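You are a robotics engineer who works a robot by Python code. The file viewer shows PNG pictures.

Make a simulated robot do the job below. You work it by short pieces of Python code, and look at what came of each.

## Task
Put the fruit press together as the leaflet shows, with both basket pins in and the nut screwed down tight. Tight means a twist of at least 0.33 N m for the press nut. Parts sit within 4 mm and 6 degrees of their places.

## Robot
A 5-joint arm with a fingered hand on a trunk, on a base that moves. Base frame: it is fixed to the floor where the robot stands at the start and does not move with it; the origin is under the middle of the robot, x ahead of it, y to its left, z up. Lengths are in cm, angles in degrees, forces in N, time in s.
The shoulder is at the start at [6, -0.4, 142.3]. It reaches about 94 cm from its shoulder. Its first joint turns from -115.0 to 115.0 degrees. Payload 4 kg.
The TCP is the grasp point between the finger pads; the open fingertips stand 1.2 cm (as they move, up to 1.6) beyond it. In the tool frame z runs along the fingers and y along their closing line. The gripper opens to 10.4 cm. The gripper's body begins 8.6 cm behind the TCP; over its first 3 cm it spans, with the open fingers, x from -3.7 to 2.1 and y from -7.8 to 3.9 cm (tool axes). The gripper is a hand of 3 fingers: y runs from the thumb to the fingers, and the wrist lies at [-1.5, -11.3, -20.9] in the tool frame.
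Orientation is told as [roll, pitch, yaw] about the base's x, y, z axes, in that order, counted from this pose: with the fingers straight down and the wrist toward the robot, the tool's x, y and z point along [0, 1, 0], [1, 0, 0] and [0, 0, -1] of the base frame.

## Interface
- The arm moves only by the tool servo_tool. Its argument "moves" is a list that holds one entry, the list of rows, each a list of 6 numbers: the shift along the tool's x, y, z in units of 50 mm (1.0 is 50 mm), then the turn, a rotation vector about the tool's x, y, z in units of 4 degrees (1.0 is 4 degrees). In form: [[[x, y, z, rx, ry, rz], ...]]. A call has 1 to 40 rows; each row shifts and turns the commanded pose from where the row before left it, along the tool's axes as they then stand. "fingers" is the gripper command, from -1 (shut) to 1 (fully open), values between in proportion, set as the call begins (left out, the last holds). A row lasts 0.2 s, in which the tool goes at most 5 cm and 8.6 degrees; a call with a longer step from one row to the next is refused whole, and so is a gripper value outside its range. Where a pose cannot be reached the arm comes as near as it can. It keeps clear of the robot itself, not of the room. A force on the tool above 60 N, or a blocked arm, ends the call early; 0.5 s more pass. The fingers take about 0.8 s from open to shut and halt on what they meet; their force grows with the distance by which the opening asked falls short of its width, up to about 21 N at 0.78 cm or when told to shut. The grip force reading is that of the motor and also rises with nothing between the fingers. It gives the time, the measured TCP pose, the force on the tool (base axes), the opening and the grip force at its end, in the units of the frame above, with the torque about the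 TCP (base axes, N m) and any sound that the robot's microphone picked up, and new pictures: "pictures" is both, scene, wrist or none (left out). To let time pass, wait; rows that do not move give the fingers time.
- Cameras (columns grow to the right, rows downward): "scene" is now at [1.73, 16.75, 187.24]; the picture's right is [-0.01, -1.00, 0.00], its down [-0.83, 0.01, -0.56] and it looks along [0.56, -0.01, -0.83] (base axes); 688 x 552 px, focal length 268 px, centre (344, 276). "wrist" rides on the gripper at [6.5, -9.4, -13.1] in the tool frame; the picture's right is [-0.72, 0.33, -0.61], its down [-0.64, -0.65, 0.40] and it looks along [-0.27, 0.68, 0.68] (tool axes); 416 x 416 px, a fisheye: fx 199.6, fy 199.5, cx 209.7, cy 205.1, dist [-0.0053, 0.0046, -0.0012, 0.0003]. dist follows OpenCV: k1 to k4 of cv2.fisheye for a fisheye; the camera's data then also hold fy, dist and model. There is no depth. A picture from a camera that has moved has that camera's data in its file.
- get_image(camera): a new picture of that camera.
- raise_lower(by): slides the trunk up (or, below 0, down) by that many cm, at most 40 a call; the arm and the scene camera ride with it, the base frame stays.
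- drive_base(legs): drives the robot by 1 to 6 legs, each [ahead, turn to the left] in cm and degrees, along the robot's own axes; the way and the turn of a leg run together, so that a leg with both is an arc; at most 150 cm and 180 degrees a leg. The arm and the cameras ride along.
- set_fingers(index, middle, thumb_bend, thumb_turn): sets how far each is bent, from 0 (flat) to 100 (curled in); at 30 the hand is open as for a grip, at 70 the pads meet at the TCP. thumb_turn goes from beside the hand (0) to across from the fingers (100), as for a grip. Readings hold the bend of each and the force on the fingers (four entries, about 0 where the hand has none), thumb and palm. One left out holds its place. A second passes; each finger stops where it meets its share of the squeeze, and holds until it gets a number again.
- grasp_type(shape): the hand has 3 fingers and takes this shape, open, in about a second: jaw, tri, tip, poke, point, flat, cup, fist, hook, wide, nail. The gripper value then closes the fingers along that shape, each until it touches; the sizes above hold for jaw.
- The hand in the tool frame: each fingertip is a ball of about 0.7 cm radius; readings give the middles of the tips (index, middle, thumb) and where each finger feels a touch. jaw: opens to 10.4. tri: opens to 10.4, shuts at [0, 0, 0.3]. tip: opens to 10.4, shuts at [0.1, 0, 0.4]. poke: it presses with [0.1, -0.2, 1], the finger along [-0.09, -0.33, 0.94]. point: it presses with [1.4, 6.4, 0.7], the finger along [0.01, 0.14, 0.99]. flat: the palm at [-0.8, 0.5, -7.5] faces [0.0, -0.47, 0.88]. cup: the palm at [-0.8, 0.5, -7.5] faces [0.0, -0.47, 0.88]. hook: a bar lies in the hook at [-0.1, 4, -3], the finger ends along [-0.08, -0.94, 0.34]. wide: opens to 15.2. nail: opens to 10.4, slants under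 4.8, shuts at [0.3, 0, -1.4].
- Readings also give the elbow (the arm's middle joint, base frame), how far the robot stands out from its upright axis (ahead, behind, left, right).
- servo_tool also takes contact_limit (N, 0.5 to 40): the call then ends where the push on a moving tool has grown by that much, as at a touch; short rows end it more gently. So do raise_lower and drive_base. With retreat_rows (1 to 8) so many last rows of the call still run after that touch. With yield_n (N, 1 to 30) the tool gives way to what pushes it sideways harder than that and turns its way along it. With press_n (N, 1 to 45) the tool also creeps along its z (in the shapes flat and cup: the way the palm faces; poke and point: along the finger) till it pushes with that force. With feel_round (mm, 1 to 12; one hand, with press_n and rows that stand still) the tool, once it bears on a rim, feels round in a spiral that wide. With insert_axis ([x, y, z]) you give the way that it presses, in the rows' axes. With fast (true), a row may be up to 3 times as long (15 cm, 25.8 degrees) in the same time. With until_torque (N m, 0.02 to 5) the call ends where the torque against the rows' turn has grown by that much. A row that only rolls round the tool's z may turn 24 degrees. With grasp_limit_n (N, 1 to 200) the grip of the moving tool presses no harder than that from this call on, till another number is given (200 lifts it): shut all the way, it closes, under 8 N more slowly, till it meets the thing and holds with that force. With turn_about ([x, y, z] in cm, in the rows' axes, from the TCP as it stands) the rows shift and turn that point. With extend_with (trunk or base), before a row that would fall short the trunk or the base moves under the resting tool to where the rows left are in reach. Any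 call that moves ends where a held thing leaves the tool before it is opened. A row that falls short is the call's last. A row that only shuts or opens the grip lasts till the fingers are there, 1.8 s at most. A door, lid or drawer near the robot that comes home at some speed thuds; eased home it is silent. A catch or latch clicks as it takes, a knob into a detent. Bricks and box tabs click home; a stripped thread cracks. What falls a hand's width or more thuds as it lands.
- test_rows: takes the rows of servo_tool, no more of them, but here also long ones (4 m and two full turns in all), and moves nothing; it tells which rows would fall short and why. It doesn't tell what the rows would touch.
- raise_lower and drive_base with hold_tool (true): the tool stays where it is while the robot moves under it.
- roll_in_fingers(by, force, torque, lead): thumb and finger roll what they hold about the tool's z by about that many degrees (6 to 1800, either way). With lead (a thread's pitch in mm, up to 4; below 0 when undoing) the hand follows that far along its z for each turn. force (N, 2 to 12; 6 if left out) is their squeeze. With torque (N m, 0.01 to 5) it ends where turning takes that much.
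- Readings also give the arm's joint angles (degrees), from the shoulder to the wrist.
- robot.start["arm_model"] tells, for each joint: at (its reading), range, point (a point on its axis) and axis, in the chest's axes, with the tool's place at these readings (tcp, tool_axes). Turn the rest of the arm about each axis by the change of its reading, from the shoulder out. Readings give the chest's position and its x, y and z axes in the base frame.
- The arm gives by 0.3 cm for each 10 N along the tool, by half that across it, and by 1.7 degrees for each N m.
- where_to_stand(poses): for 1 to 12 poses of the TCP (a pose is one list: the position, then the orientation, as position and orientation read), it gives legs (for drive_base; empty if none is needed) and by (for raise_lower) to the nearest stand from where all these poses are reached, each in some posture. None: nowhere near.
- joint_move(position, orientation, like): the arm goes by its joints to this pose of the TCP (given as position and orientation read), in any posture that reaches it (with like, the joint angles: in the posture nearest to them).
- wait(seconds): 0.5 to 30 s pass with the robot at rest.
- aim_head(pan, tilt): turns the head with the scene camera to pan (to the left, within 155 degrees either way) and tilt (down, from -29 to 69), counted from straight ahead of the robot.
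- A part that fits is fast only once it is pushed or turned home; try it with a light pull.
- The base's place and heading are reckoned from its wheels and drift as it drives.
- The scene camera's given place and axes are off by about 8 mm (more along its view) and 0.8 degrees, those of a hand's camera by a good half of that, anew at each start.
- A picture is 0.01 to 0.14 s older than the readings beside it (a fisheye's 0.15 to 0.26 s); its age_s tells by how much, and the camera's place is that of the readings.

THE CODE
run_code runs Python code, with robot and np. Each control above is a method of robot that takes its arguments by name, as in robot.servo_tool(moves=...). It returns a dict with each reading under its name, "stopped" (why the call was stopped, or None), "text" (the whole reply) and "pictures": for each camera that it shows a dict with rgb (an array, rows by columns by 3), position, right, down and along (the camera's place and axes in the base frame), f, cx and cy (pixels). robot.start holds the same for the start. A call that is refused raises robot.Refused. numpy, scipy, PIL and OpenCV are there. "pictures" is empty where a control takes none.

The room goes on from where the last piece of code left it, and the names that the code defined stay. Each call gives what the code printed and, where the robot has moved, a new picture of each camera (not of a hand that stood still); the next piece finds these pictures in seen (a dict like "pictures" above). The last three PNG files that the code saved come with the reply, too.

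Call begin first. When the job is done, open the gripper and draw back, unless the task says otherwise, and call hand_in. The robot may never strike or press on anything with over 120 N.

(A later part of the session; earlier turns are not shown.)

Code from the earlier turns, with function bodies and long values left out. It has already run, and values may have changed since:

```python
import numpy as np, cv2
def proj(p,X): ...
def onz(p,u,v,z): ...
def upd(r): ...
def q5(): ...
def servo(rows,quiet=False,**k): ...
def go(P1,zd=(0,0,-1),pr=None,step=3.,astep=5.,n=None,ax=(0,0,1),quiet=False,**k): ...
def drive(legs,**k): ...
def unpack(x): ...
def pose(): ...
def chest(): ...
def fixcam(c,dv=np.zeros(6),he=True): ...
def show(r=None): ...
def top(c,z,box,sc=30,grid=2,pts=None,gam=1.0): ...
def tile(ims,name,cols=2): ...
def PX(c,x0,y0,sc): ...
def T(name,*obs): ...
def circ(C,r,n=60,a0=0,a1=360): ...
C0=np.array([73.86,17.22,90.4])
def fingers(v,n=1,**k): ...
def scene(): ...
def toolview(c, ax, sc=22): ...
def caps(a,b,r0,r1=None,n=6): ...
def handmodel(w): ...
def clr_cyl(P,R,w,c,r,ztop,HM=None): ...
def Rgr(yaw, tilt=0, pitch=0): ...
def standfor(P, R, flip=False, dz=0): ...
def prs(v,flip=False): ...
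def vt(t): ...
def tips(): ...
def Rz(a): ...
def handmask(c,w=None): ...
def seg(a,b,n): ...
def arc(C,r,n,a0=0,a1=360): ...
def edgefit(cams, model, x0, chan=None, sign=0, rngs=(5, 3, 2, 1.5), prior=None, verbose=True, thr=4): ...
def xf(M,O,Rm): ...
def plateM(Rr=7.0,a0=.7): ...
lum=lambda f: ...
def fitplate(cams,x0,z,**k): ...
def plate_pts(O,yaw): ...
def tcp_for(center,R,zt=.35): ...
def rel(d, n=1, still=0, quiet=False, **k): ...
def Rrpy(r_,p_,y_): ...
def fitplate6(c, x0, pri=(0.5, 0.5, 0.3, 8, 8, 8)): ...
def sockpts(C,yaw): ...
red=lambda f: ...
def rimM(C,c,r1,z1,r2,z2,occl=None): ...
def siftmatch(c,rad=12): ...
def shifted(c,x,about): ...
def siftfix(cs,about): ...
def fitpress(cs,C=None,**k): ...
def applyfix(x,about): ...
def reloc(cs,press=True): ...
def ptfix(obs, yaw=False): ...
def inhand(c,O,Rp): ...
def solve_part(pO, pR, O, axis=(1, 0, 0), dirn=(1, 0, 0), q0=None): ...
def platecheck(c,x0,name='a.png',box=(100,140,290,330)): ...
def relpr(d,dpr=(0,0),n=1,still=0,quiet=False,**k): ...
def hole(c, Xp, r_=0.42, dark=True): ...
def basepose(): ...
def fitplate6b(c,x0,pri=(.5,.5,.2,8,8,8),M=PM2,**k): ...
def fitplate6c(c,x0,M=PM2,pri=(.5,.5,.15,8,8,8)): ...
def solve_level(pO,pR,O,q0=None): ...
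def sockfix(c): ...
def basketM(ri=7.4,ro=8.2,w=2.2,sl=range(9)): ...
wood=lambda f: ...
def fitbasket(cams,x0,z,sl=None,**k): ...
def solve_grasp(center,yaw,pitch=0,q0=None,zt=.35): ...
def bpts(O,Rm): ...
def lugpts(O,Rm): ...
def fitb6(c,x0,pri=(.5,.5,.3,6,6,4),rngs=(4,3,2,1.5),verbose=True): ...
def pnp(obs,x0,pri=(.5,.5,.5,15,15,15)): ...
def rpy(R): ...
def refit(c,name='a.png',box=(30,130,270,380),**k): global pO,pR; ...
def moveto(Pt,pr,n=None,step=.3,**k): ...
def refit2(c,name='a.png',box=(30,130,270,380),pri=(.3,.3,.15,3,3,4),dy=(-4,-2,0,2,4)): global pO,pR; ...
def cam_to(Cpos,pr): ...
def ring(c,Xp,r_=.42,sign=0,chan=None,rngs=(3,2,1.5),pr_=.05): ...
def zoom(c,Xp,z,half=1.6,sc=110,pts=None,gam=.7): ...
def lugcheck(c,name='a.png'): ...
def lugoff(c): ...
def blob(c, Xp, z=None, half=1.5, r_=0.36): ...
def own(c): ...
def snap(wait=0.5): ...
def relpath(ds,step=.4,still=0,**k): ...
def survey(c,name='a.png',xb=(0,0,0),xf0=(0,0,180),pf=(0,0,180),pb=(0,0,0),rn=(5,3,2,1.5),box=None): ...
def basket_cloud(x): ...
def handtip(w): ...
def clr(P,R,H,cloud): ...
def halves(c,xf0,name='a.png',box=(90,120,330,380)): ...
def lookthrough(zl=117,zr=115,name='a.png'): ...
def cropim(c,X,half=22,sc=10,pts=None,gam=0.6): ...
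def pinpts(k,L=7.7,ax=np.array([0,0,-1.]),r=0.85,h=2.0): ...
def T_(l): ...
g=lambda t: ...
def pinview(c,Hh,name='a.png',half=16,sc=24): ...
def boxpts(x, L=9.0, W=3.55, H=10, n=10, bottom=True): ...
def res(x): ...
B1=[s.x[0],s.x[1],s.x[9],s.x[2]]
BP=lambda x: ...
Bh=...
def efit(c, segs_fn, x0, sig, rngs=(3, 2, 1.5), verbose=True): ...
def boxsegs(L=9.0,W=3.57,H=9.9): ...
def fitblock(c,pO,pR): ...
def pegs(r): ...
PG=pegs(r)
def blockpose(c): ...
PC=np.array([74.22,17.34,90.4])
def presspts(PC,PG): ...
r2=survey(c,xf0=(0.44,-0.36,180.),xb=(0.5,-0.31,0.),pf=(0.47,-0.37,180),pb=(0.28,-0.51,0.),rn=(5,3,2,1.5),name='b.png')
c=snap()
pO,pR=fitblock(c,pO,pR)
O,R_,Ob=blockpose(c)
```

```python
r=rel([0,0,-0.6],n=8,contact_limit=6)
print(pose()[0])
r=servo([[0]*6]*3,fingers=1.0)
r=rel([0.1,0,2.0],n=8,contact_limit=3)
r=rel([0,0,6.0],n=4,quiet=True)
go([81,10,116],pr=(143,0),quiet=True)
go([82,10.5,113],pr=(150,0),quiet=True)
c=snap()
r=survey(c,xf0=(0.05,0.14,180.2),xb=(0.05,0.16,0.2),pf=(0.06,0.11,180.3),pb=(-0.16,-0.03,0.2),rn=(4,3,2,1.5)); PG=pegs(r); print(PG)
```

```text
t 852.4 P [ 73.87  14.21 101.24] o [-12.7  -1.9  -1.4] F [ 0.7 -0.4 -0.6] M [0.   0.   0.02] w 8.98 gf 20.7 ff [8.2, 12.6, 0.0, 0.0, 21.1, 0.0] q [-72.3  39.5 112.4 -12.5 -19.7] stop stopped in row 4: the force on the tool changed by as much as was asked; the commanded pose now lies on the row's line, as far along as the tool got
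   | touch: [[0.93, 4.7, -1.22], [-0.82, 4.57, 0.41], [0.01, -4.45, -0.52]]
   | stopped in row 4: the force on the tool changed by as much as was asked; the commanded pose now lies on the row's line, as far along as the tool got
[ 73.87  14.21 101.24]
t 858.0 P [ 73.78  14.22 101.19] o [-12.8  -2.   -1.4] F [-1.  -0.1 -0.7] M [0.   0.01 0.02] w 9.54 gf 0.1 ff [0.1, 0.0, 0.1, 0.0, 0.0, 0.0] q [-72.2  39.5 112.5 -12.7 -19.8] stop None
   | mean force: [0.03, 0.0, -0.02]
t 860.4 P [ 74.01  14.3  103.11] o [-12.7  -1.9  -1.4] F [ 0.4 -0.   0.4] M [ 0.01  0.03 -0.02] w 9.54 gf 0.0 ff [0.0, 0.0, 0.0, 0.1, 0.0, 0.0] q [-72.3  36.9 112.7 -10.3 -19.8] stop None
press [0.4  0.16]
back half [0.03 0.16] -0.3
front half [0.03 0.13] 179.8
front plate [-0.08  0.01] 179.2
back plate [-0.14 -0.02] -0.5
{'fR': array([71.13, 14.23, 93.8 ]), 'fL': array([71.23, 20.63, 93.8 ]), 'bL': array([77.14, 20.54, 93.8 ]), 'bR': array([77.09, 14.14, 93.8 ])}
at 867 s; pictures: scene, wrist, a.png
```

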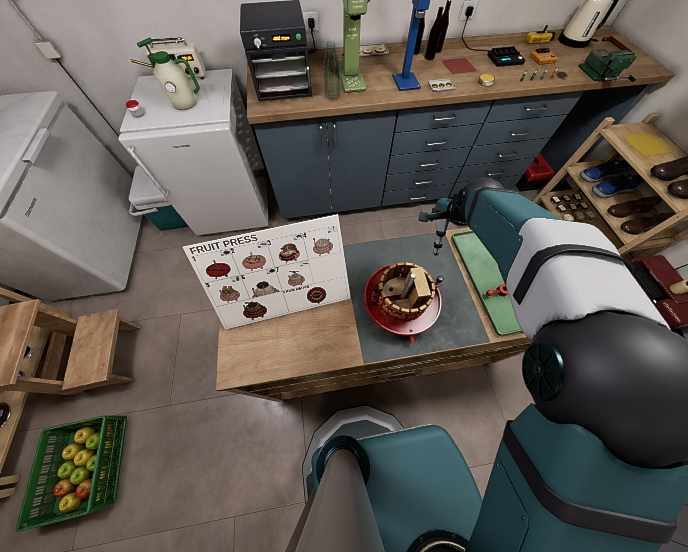

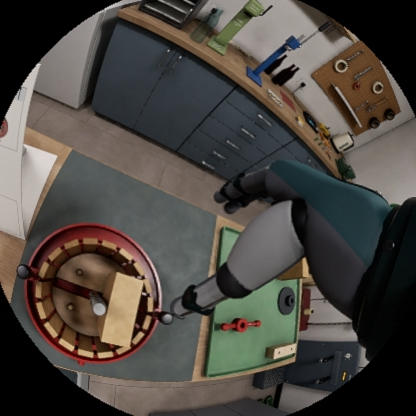

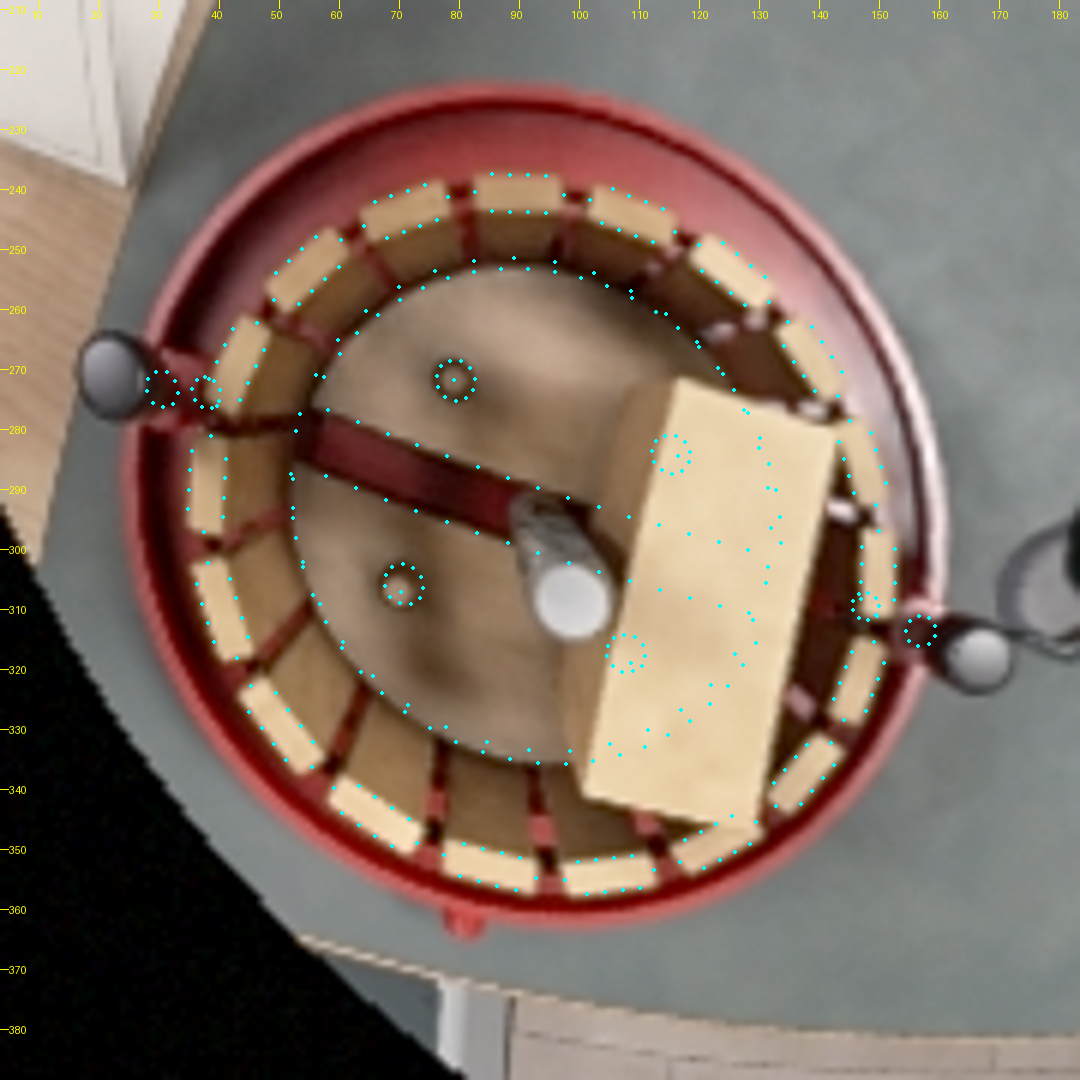

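```python
cs_=np.array([onz(c,*p,102.15) for p in ((116.7,271.3),(143.5,279.5),(129.3,347.5),(100.5,340.8))])
PC=C0+[0.4,0.16,0]
print(cs_-PC, cs_.mean(0)-PC, np.degrees(np.arctan2((cs_[0]+cs_[1]-cs_[2]-cs_[3])[1],(cs_[0]+cs_[1]-cs_[2]-cs_[3])[0])))
go([82,10.5,117],pr=(143,0),quiet=True)
print(basepose())
r=drive([[54,0]])
c=snap(); _=reloc([c],press=False); print(basepose(),pose()[0])
B=B1
Pg,prg,Rg=solve_grasp(np.array([B[0],B[1],B[2]-1.2]),B[3])
go(Pg+[0,0,9],pr=prg,quiet=True)
go(Pg+[0,0,4],pr=prg,quiet=True)
c=snap()
pO,pR=inhand(c,np.array(B[:3]),Rz(B[3]))
cropim(c,np.array(B[:3])-[0,0,2],half=70,sc=7,pts=BP(B)+list(c['tips']),gam=0.8).save('a.png')
```

```text
[[ 4.4  -1.55 11.75]
 [ 4.37 -5.11 11.75]
 [-4.79 -4.93 11.75]
 [-4.63 -1.31 11.75]] [-0.17 -3.23 11.75] -1.343465705819642
[ 19.54  37.   -89.51]
t 873.1 P [ 82.74 -41.34 117.13] o [ -0.1   0.2 -18.7] F [ 0.8  0.5 -1.1] M [-0.01  0.01  0.01] w 9.54 gf 0.1 ff [0.0, 0.1, 0.0, 0.0, 0.0, 0.0] q [-70.2  34.4  86.8  22.1  -0.1] stop None
base [25.19, -9.73, -69.2] out [31.0, 28.6, 69.6, 32.6]
sift [ 0.12 -1.12 -0.48] n [322] near 6 med 0.36
fix [ 0.12 -1.12 -0.48]
[ 19.43 -16.29 -89.39] [ 82.24 -42.71 116.97]
q [-78.08  67.14  64.53  10.05 -17.24] P [ 91.52 -36.44  95.41] o [-10.57  -0.     2.37] res 0.0
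at 880 s; pictures: scene, wrist, a.png
```

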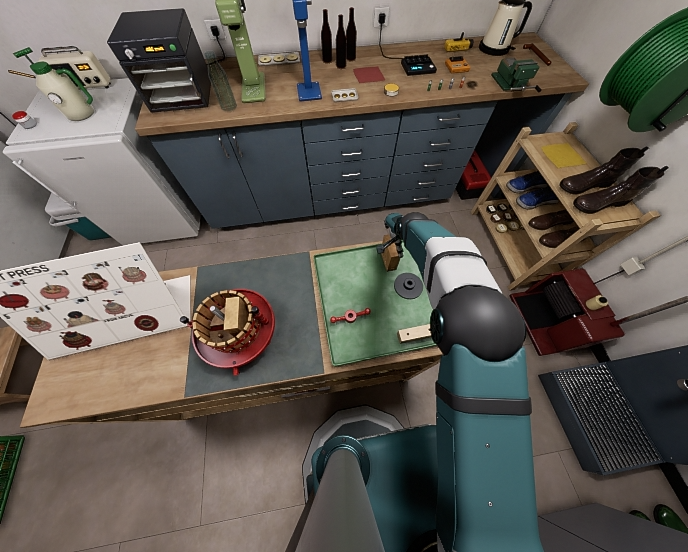

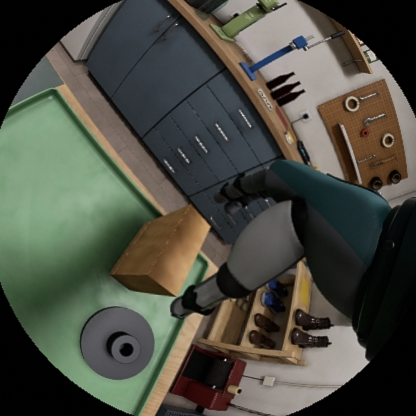

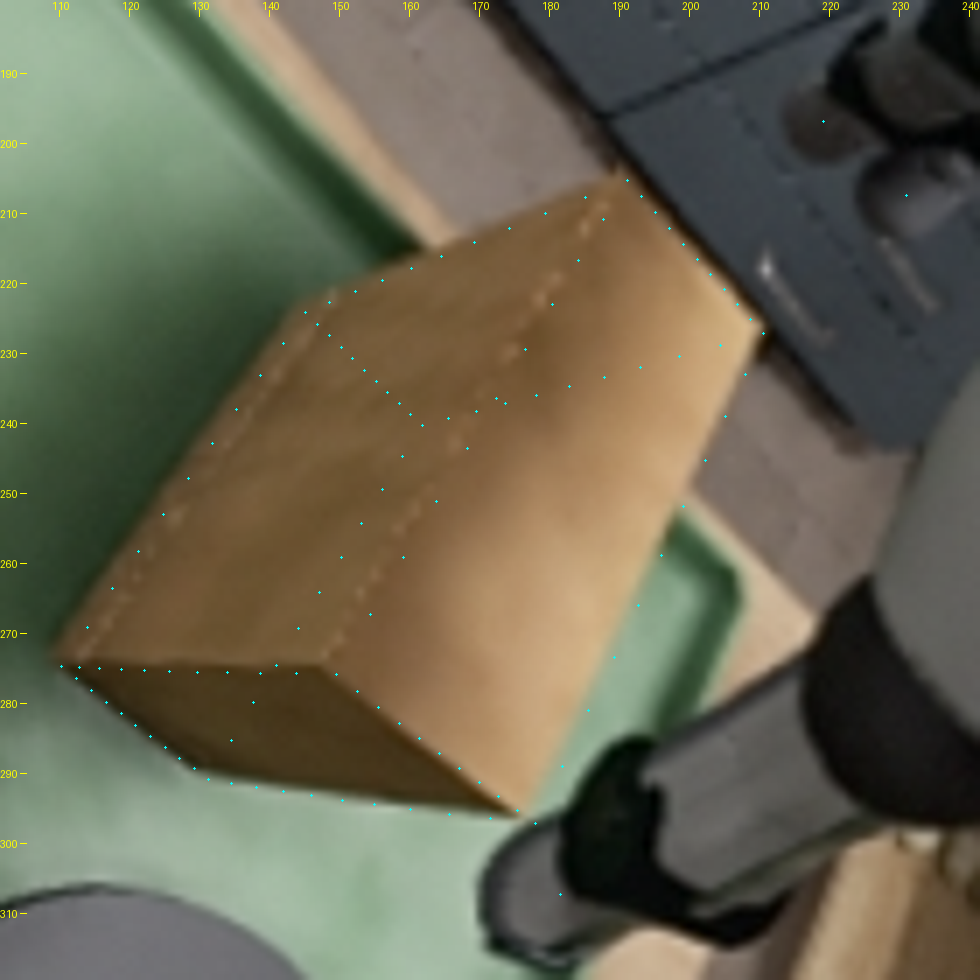

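```python
pO,pR=fitblock(c,pO,pR)
O,R_,Ob=blockpose(c); print(O,rpy(R_),Ob)
print((c['tips']-c['P'])@c['R'])
upd(robot.grasp_type(shape='tri')); P,R=pose(); print((tips()-P)@R)
Om=(O+Ob)/2; B=[Om[0],Om[1],96.27,2.37]
d=np.array([B[0],B[1],B[2]-1.15])-(c['P']+c['R']@np.array([0,0,0.35]))+[0.05,0,0]; print(d)
rel([d[0],d[1],-0.5],n=1,quiet=True)
r=rel([0,0,d[2]+0.5],n=8,still=1,contact_limit=3)
print((tips()-B[:3])@Rz(B[3]))
if not r['stopped']:
    r=servo([[0]*6]*3,fingers=-1,grasp_limit_n=7)
    r=servo([[0]*6]*4,fingers=-1,grasp_limit_n=200)
    cG=snap(); print((cG['tips']-B[:3])@Rz(B[3]))
    r=rel([0,0,3],n=6,still=3)
    c=snap()
    pO,pR=inhand(cG,np.array(B[:3]),Rz(B[3]))
    pO,pR=fitblock(c,pO,pR)
    tile([cropim(c_,c_['P']-[0,0,3],half=70,sc=5,pts=Bh(c_)+list(c_['tips']),gam=0.8) for c_ in (cG,c)],'a.png')
```

```text
efit [-0.02  0.2   0.11  0.57  0.28 -0.19] n 59 / 65 rms 0.22
[ 91.5  -36.31  96.38] [0.56 0.28 2.18] [ 91.45 -36.22  86.48]
[[ 0.88  5.86  0.38]
 [-0.94  5.94  0.4 ]
 [-0.04 -6.02 -0.01]]
[[ 0.88  5.86  0.38]
 [-0.94  5.94  0.4 ]
 [-0.04 -6.02 -0.01]]
[ 0.09  0.31 -4.08]
t 886.6 P [ 91.69 -36.38  95.45] o [-10.7   0.1   2.7] F [ 0.2  0.8 -0.1] M [-0.01 -0.03 -0.03] w 9.54 gf 0.0 ff [0.1, 0.1, 0.1, 0.0, 0.0, 0.0] q [-78.2  67.1  64.4  10.3 -17.5] stop None
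[[ 6.07  0.7  -1.37]
 [ 6.16 -1.09 -1.05]
 [-5.8  -0.2  -0.79]]
t 888.2 P [ 91.56 -36.4   95.55] o [-10.7   0.1   2.7] F [-1.4  0.2  2.1] M [0.01 0.09 0.01] w 9.21 gf 6.3 ff [3.7, 2.1, 0.0, 0.1, 7.5, 0.1] q [-78.2  67.1  64.4  10.4 -17.5] stop None
   | mean force: [-0.35, -0.02, 0.69]
   | touch: [[0.98, 4.44, -1.06], [-0.91, 4.4, 0.39], [0.1, -4.47, -0.88]]
t 889.2 P [ 91.55 -36.38  95.56] o [-10.7   0.1   2.7] F [-0.8 -0.7  1.8] M [-0.01 -0.01  0.  ] w 9.12 gf 20.9 ff [11.6, 9.7, 0.0, 0.1, 22.7, 0.0] q [-78.2  67.   64.4  10.3 -17.5] stop None
   | mean force: [-0.97, -0.31, 1.52]
   | touch: [[1.01, 4.5, -1.07], [-0.93, 4.49, 0.44], [0.11, -4.51, -0.88]]
[[ 5.25  0.7  -1.31]
 [ 5.18 -1.07 -1.01]
 [-4.91 -0.22 -1.13]]
t 891.6 P [ 91.57 -36.34  98.6 ] o [-10.7   0.1   2.8] F [ 0.1 -0.3 -1. ] M [ 0.01 -0.    0.  ] w 8.89 gf 21.0 ff [11.5, 10.0, 0.0, 0.1, 21.8, 0.0] q [-78.3  63.4  66.5  11.9 -17.4] stop None
   | mean force: [0.19, -0.17, -2.19]
   | touch: [[0.94, 4.52, 0.33], [-0.84, 4.5, 0.41], [0.03, -4.49, -1.04]]
efit [ 0.28 -0.09  0.1   1.5   0.33  0.17] n 64 / 65 rms 0.27
at 892 s; pictures: scene, wrist, a.png
```

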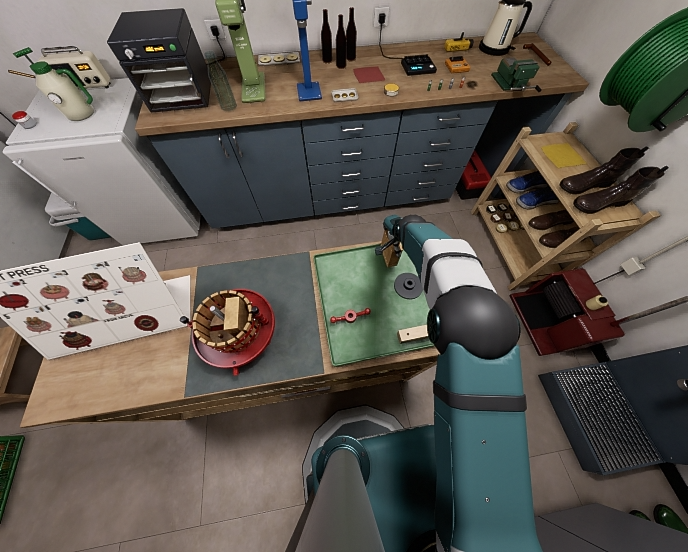

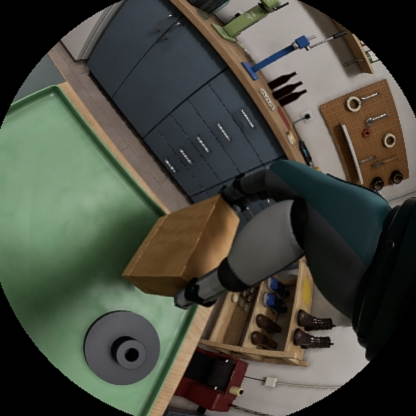

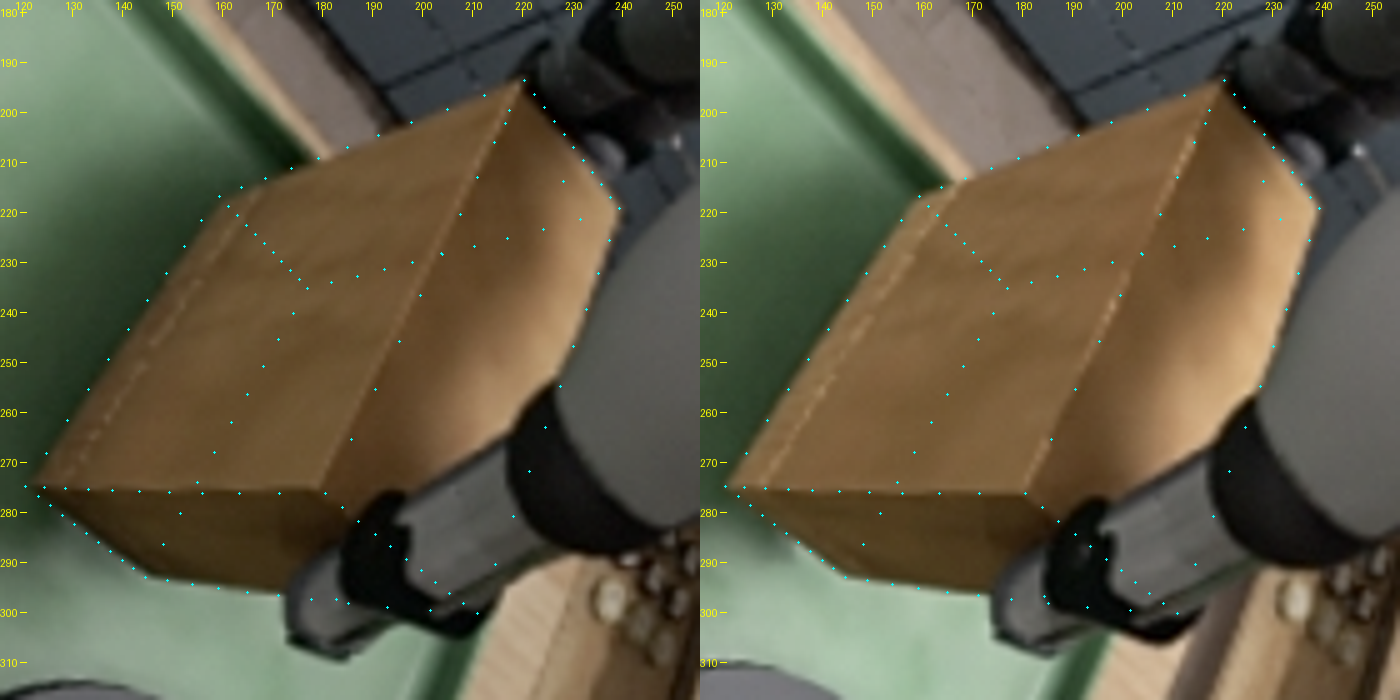

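```python
go(pose()[0]+[0,0,9],pr=prg,quiet=True)
go([86,-36,116],pr=prg,quiet=True)
go([73,-46,119],pr=prg,quiet=True)
c=snap(); pO,pR=fitblock(c,pO,pR)
OT=np.array([73.8,17.25+3.2,102.1])
Rt=Rz(-0.8)@pR.T; Pt=OT-Rt@pO
sf,e=standfor(Pt,Rt); print(sf,e)
r=drive([[float(sf[5]),0]])
print(basepose(),pose()[0],q5())
c=snap(); _=reloc([c],press=False); print(basepose(),pose()[0])
```

```text
efit [ 0.04  0.05 -0.06 -1.31  0.44 -0.18] n 60 / 65 rms 0.19
[-75.06  38.97 112.34 -10.3  -17.52 -56.44] 0.0
t 899.9 P [ 73.17  11.81 118.92] o [-10.3   0.1 -10. ] F [ 0.7 -1.2 -2.5] M [ 0.02 -0.01  0.  ] w 9.16 gf 20.8 ff [11.0, 9.5, 0.1, 0.1, 20.4, 0.1] q [-65.4  21.2 104.6  16.2 -16.9] stop None
   | touch: [[1.02, 4.42, -1.0], [-0.94, 4.53, 0.38], [0.1, -4.54, -0.85]]
base [5.64, 43.85, -68.7] out [32.8, 28.6, 60.4, 32.6]
[ 19.58  40.72 -88.89] [ 73.17  11.81 118.92] [-65.4  21.2 104.6  16.2 -16.9]
sift [-0.69 -0.64 -0.4 ] n [148] near 6 med 0.53
fix [-0.69 -0.64 -0.4 ]
[ 19.06  40.44 -89.3 ] [ 72.28  11.28 119.01]
at 900 s; pictures: scene, wrist
```

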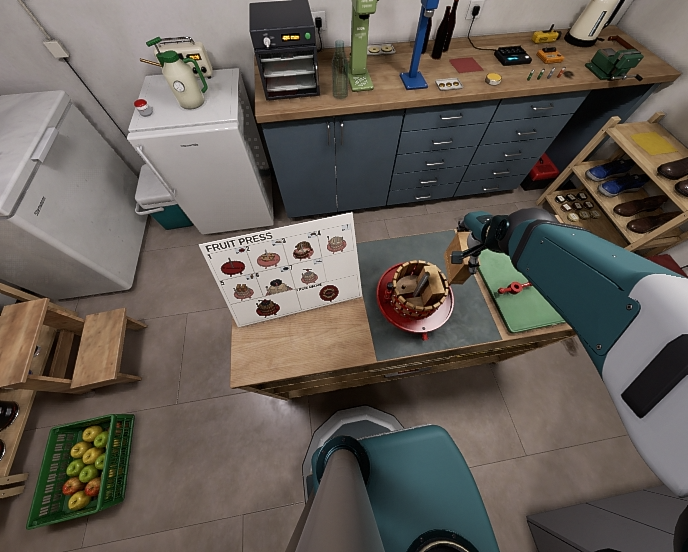

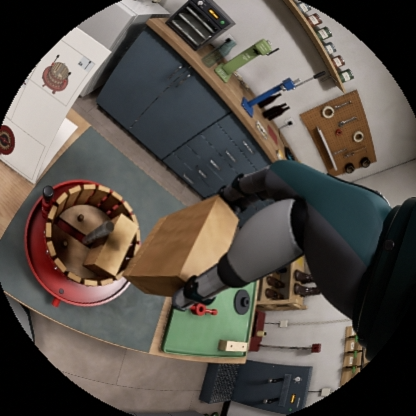

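```python
go([80,11,117],pr=(141.5,-17),quiet=True)
c=snap()
r=survey(c,xf0=(0.05,0.14,180.),xb=(0.05,0.16,0.),pf=(-0.08,0.01,179.5),pb=(-0.14,-0.02,-0.3),rn=(4,3,2,1.5)); PG=pegs(r); print(PG)
pO,pR=fitblock(c,pO,pR)
mid=(PG['fL']+PG['bL'])/2; dd=PG['bL']-PG['fL']; print(mid,np.degrees(np.arctan2(dd[1],dd[0])),np.linalg.norm(dd))
OT=np.array([mid[0],mid[1],102.15])
Pt,prt,Rt=solve_level(pO,pR,OT)
sp=(r[0][:2]+r[1][:2])/2-[0.04,0.12]; print(sp)
print('spindle clearance',clr_cyl(Pt,Rt,9.0,sp,0.7,106.55), clr_cyl(Pt,Rt,10.4,sp,0.7,106.55))
print('pin clearance',clr_cyl(Pt,Rt,9.0,sp+[0,9.45],0.85,101.9))
```

```text
press [ 0.02 -0.15]
back half [0.04 0.12] 0.0
front half [0.06 0.09] 179.9
front plate [-0.06 -0.01] 179.2
back plate [-0.13 -0.05] -0.2
{'fR': array([70.78, 13.9 , 93.8 ]), 'fL': array([70.87, 20.3 , 93.8 ]), 'bL': array([76.76, 20.21, 93.8 ]), 'bR': array([76.74, 13.81, 93.8 ])}
efit [-0.03  0.   -0.08 -0.43 -0.52 -0.47] n 61 / 65 rms 0.23
[73.81 20.26 93.8 ] -0.8996001705681835 5.894781560371303
q [-74.3   38.93 111.48  -8.8  -17.05] P [ 73.79  20.19 101.45] part rpy [-0.   -0.   -2.26] res 0.0
[73.89 17.05]
spindle clearance (np.float64(2.67), [-1.4, 2.6, -7.3]) (np.float64(2.67), [-1.4, 2.6, -7.3])
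pin clearance (np.float64(5.86), [0.0, -4.0, -5.0])
at 903 s; pictures: scene, wrist, a.png
```

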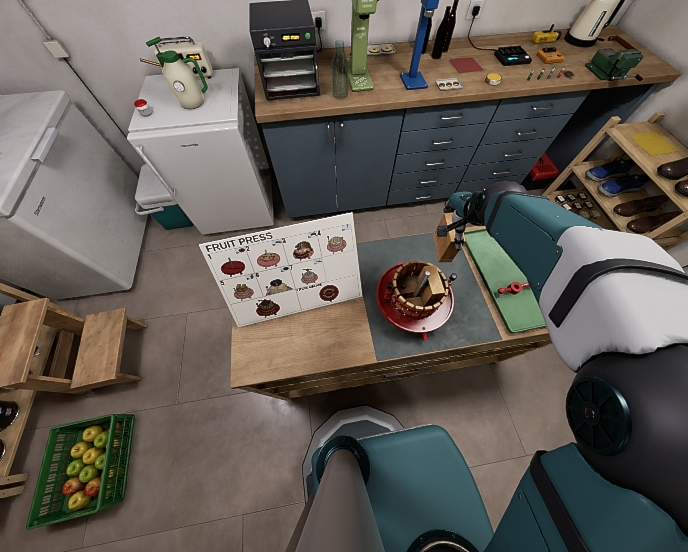

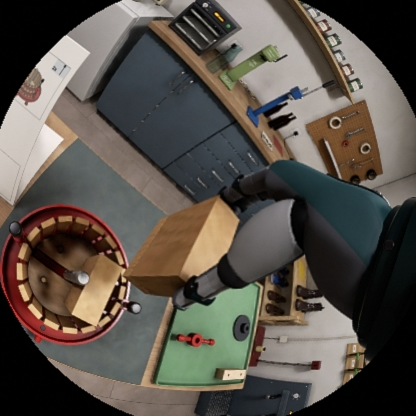

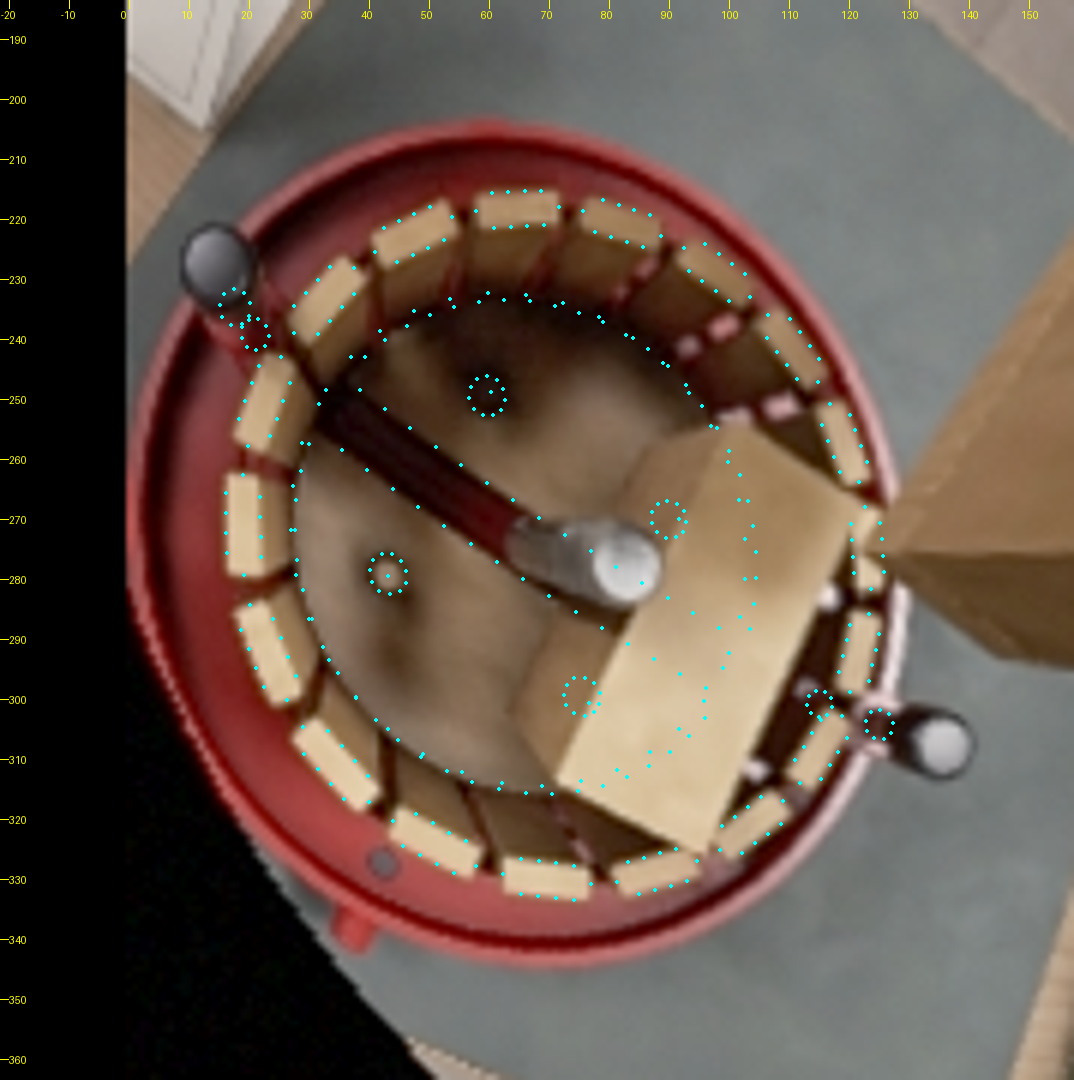

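```python
drive([[1.5,0]])
Pt,prt,Rt=solve_level(pO,pR,OT)
go(Pt+[0,0.3,15.5],pr=prt,quiet=True)
go(Pt+[0,0.05,8.6],pr=prt,step=1.2,contact_limit=3)
c=snap()
pO,pR=fitblock(c,pO,pR)
O,R_,Ob=blockpose(c); print(O,rpy(R_),Ob)
def surv2(c,ref,name='b.png',rn=(4,3,2,1.5)):
    # fit basket halves only, starting from last result
    return survey(c,xf0=(0.05,0.14,180.),xb=(0.05,0.16,0.),pf=(-0.06,-0.01,179.3),pb=(-0.13,-0.05,-0.3),rn=rn,name=name)
r2=surv2(c,r); print(r2); print(pegs(r2))
```

```text
t 903.8 P [ 80.15   9.63 116.8 ] o [-10.3  -0.1  -8. ] F [ 0.3  0.5 -2.4] M [ 0.01 -0.   -0.03] w 8.86 gf 20.8 ff [10.8, 9.0, 0.1, 0.0, 20.1, 0.0] q [-67.9  33.7  88.6  19.4 -16.8] stop None
   | touch: [[0.9, 4.41, 0.32], [-0.82, 4.43, 0.36], [0.01, -4.67, -0.99]]
base [6.05, 42.61, -68.8] out [32.8, 28.6, 68.2, 32.6]
q [-75.6   38.73 112.19  -9.3  -17.  ] P [ 73.79  20.19 101.45] part rpy [ 0.    0.   -0.99] res 0.0
t 909.1 P [ 73.84  20.34 110.01] o [-10.5   0.    0.2] F [-0.2  0.2 -2.6] M [ 0.02 -0.04  0.  ] w 9.01 gf 21.1 ff [10.7, 8.8, 0.0, 0.0, 19.6, 0.0] q [-75.9  27.6 112.5   1.6 -17.1] stop None
   | touch: [[0.88, 4.43, 0.24], [-0.9, 4.38, 0.46], [0.11, -4.54, -0.95]]
efit [-0.06  0.03  0.04  0.35  0.32  0.31] n 62 / 65 rms 0.27
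[ 73.86  20.52 110.68] [ 0.33  0.36 -0.39] [ 73.8   20.58 100.78]
press [-0.21  0.38]
back half [ 0.3  -0.31] 0.0
front half [ 0.27 -0.34] 179.9
front plate [-0.27  0.08] 171.8
back plate [ 0.19 -0.64] 1.0
[array([73.95, 17.29,  0.04]), array([ 73.93,  17.26, 179.87]), array([ 73.38,  17.68, 171.83]), array([73.85, 16.96,  0.97])]
{'fR': array([69.96, 14.94, 93.8 ]), 'fL': array([70.87, 21.28, 93.8 ]), 'bL': array([76.79, 20.21, 93.8 ]), 'bR': array([76.9 , 13.81, 93.8 ])}
at 910 s; pictures: scene, wrist, b.png
```

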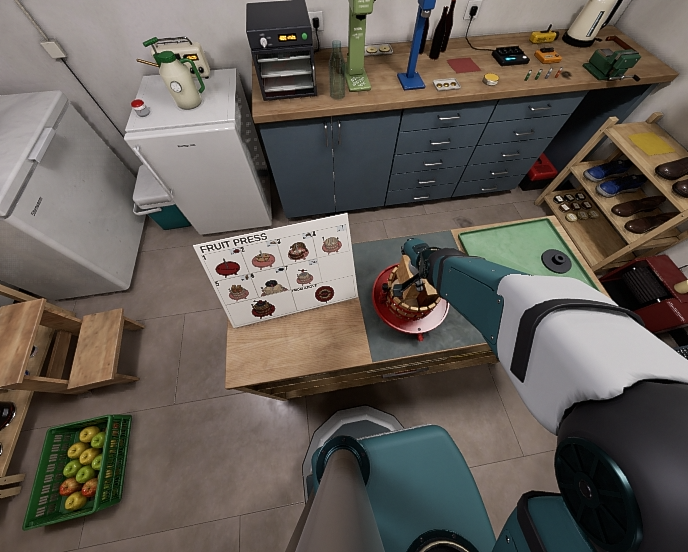

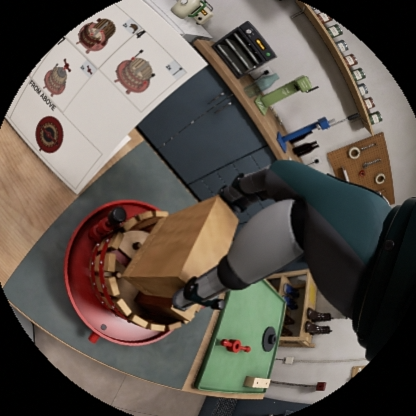

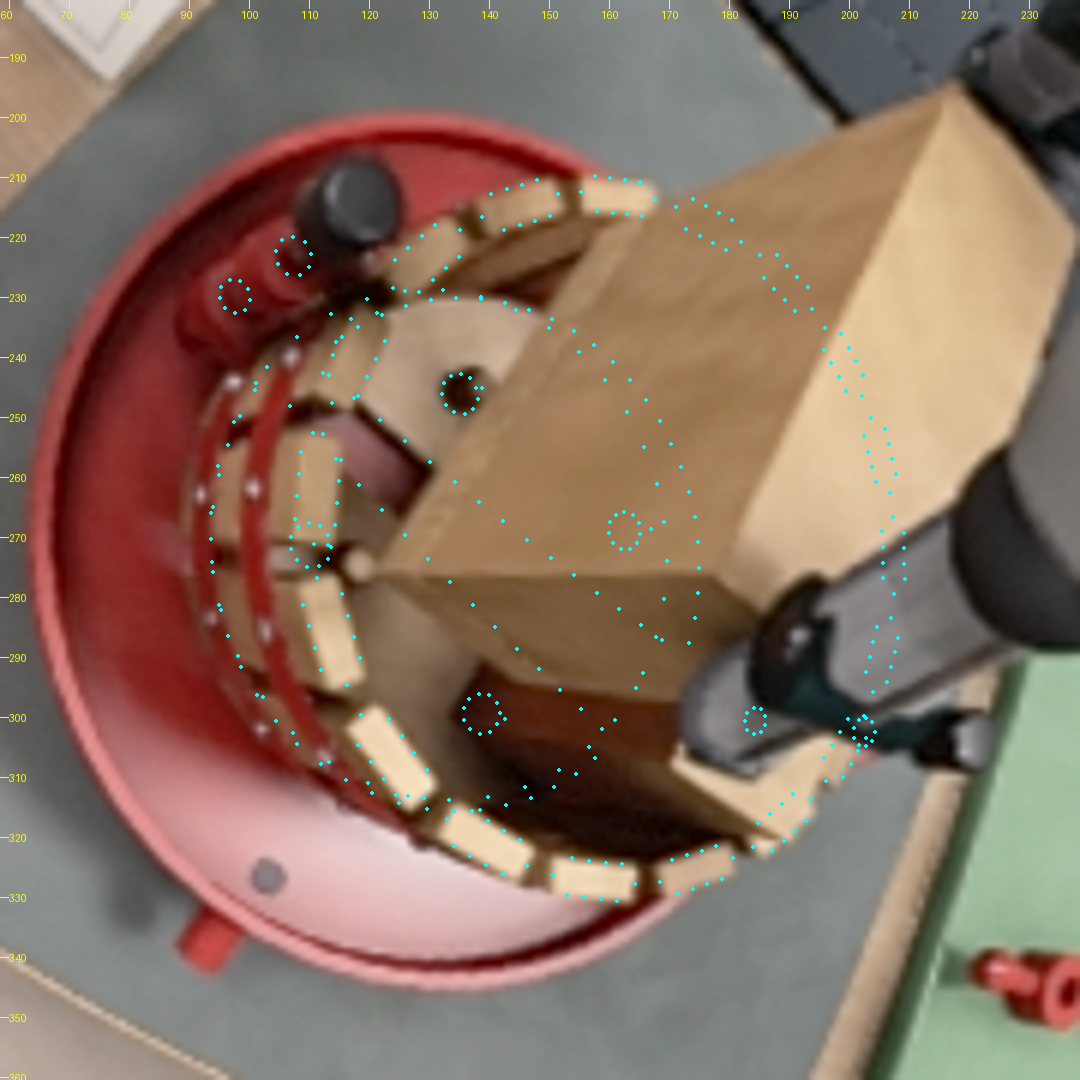

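```python
print(onz(c,118.3,274.8,93.8), onz(c,137.3,244.7,93.8))
rel([0.02,-0.2,-0.3],n=2,quiet=True)
r=rel([0,0,-6.1],n=14,contact_limit=3)
c=snap()
pO,pR=fitblock(c,pO,pR)
O,R_,Ob=blockpose(c); print(O,rpy(R_),Ob)
r2=survey(c,xf0=(0.27,-0.34,180.),xb=(0.3,-0.31,0.),pf=(0.2,-0.4,179.3),pb=(0.1,-0.45,-0.3),rn=(4,3,2,1.5),name='b.png'); print(r2)
```

```text
[70.87 20.45 93.8 ] [76.55 20.55 93.8 ]
t 913.5 P [ 73.84  20.17 103.5 ] o [-10.4   0.   -0.1] F [ 0.2 -0.1 -1.2] M [ 0.02 -0.01 -0.03] w 9.05 gf 20.9 ff [10.1, 8.9, 0.0, 0.0, 19.0, 0.0] q [-75.6  35.9 112.3  -6.5 -16.9] stop None
   | touch: [[0.91, 4.39, 0.29], [-0.91, 4.38, 0.37], [0.09, -4.56, -0.99]]
efit [-0.03 -0.01 -0.   -0.67  0.02 -0.08] n 53 / 65 rms 0.5
[ 73.85  20.18 104.33] [-0.27  0.51 -0.75] [73.76 20.14 94.43]
press [-0.16  0.3 ]
back half [ 0.27 -0.37] 0.4
front half [ 0.18 -0.39] 180.1
front plate [ 0.17 -0.57] 172.4
back plate [ 0.24 -0.69] -2.4
[array([73.97, 17.16,  0.44]), array([ 73.88,  17.14, 180.06]), array([ 73.87,  16.96, 172.37]), array([73.94, 16.83, -2.36])]
at 914 s; pictures: scene, wrist, b.png
```

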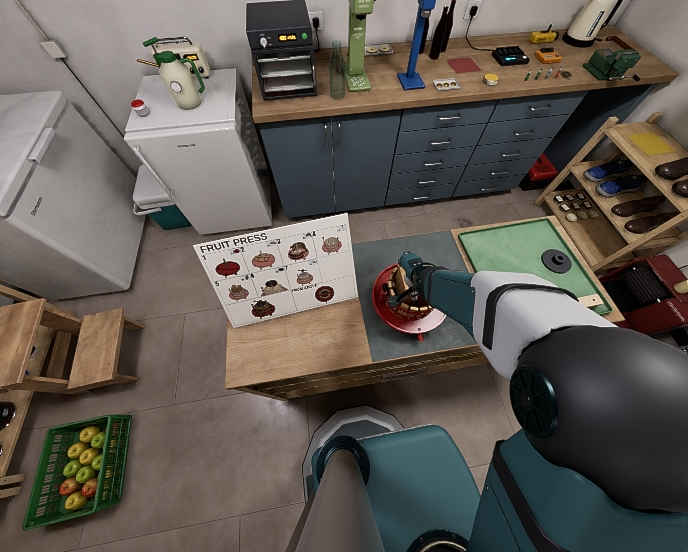

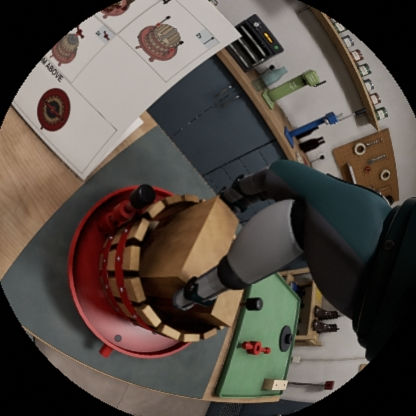

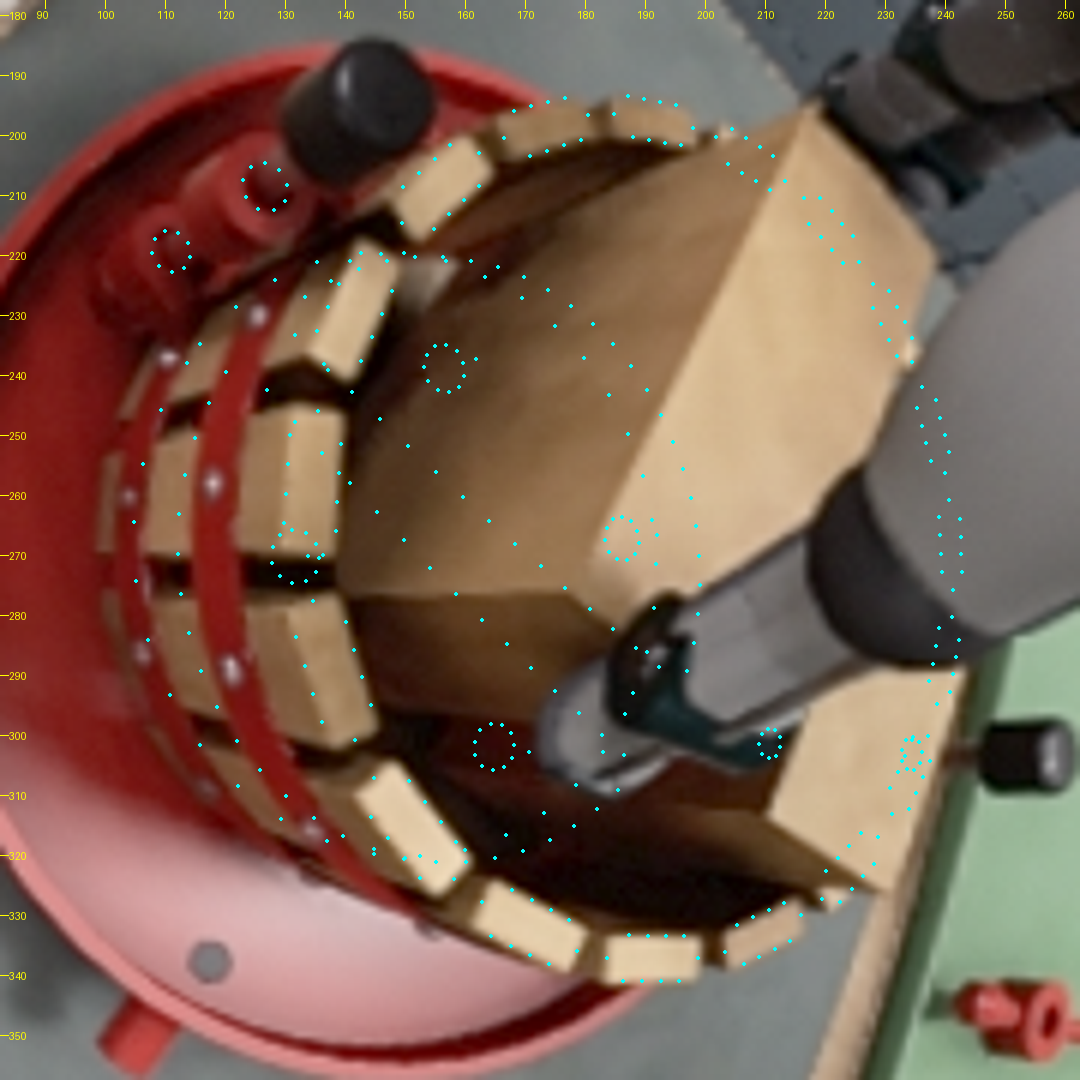

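```python
rel([0.02,0.05,-0.1],n=1,quiet=True)
r=rel([0,0,-2.6],n=14,contact_limit=3.5)
c=snap(); O,R_,Ob=blockpose(c); print(O,rpy(R_),Ob)
```

```text
t 917.9 P [ 73.87  20.23 101.65] o [-10.3   0.   -0.1] F [-0.3  0.3 -3. ] M [ 0.04 -0.04  0.01] w 9.06 gf 21.2 ff [10.9, 8.8, 0.0, 0.0, 19.3, 0.1] q [-75.7  38.7 112.   -9.1 -16.8] stop stopped in row 13: the force on the tool changed by as much as was asked; the commanded pose now lies on the row's line, as far along as the tool got
   | touch: [[0.78, 4.41, 0.08], [-0.87, 4.38, 0.37], [0.02, -4.61, -0.93]]
   | stopped in row 13: the force on the tool changed by as much as was asked; the commanded pose now lies on the row's line, as far along as the tool got
[ 73.79  20.24 102.32] [-0.21  0.35 -0.73] [73.73 20.21 92.42]
at 918 s; pictures: scene, wrist
```

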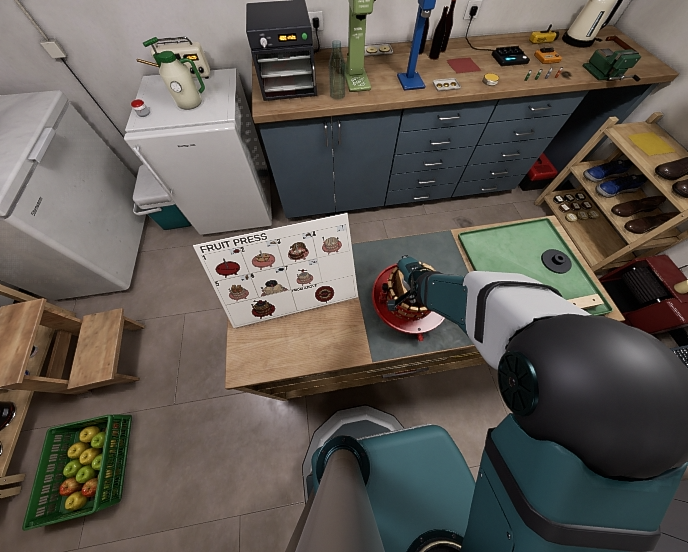

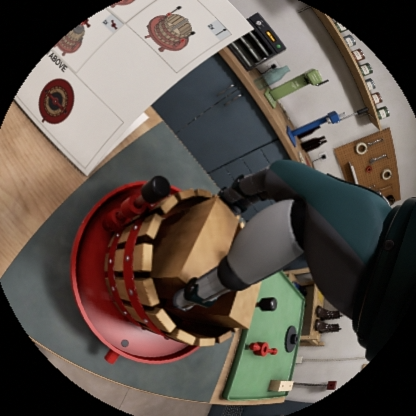

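```python
r=rel([0,0,-0.7],n=8,contact_limit=6)
print(pose()[0])
r=servo([[0]*6]*3,fingers=0.97)
r=rel([0.1,0,2.0],n=8,contact_limit=3)
r=rel([0,0,7.0],n=4,quiet=True)
go([80,14,116],pr=(143,0),quiet=True)
go([80,10.5,114],pr=(150,0),quiet=True)
c=snap()
r=survey(c,xf0=(0.05,0.14,180.2),xb=(0.05,0.16,0.2),pf=(-0.06,-0.01,179.3),pb=(-0.13,-0.05,-0.3),rn=(4,3,2,1.5)); print(r)
```

```text
t 919.8 P [ 73.81  20.33 101.49] o [-10.3  -0.1  -0.1] F [ 0.4 -0.6 -0.5] M [ 0.02 -0.11 -0.01] w 9.06 gf 21.2 ff [11.1, 8.8, 0.0, 0.0, 19.3, 0.1] q [-75.8  38.6 112.3  -9.3 -16.8] stop stopped in row 4: the force on the tool changed by as much as was asked; the commanded pose now lies on the row's line, as far along as the tool got
   | touch: [[0.8, 4.39, 0.16], [-0.86, 4.41, 0.4], [0.05, -4.54, -0.9]]
   | stopped in row 4: the force on the tool changed by as much as was asked; the commanded pose now lies on the row's line, as far along as the tool got
[ 73.81  20.33 101.49]
t 925.4 P [ 73.75  20.4  101.35] o [-10.4   0.   -0.1] F [-0.4 -1.1 -0.2] M [-0.01 -0.01  0.02] w 9.49 gf 0.1 ff [0.2, 0.0, 0.1, 0.1, 0.3, 0.1] q [-75.7  38.7 112.2  -9.2 -16.9] stop None
   | mean force: [0.21, 0.11, 0.21]
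t 927.9 P [ 73.92  20.23 103.45] o [-10.3   0.   -0.1] F [-0.1 -0.3 -0.1] M [-0.01 -0.03 -0.02] w 10.06 gf 0.1 ff [0.0, 0.1, 0.0, 0.1, 0.0, 0.0] q [-75.7  36.1 112.2  -6.6 -16.8] stop None
press [-0.   -0.15]
back half [0.   0.14] -0.1
front half [0.01 0.1 ] 179.8
front plate [-0.18 -0.02] 196.9
back plate [-0.17  0.02] -1.7
[array([73.86, 17.21, -0.12]), array([ 73.86,  17.16, 179.78]), array([ 73.68,  17.04, 196.95]), array([73.69, 17.08, -1.73])]
at 933 s; pictures: scene, wrist, a.png
```

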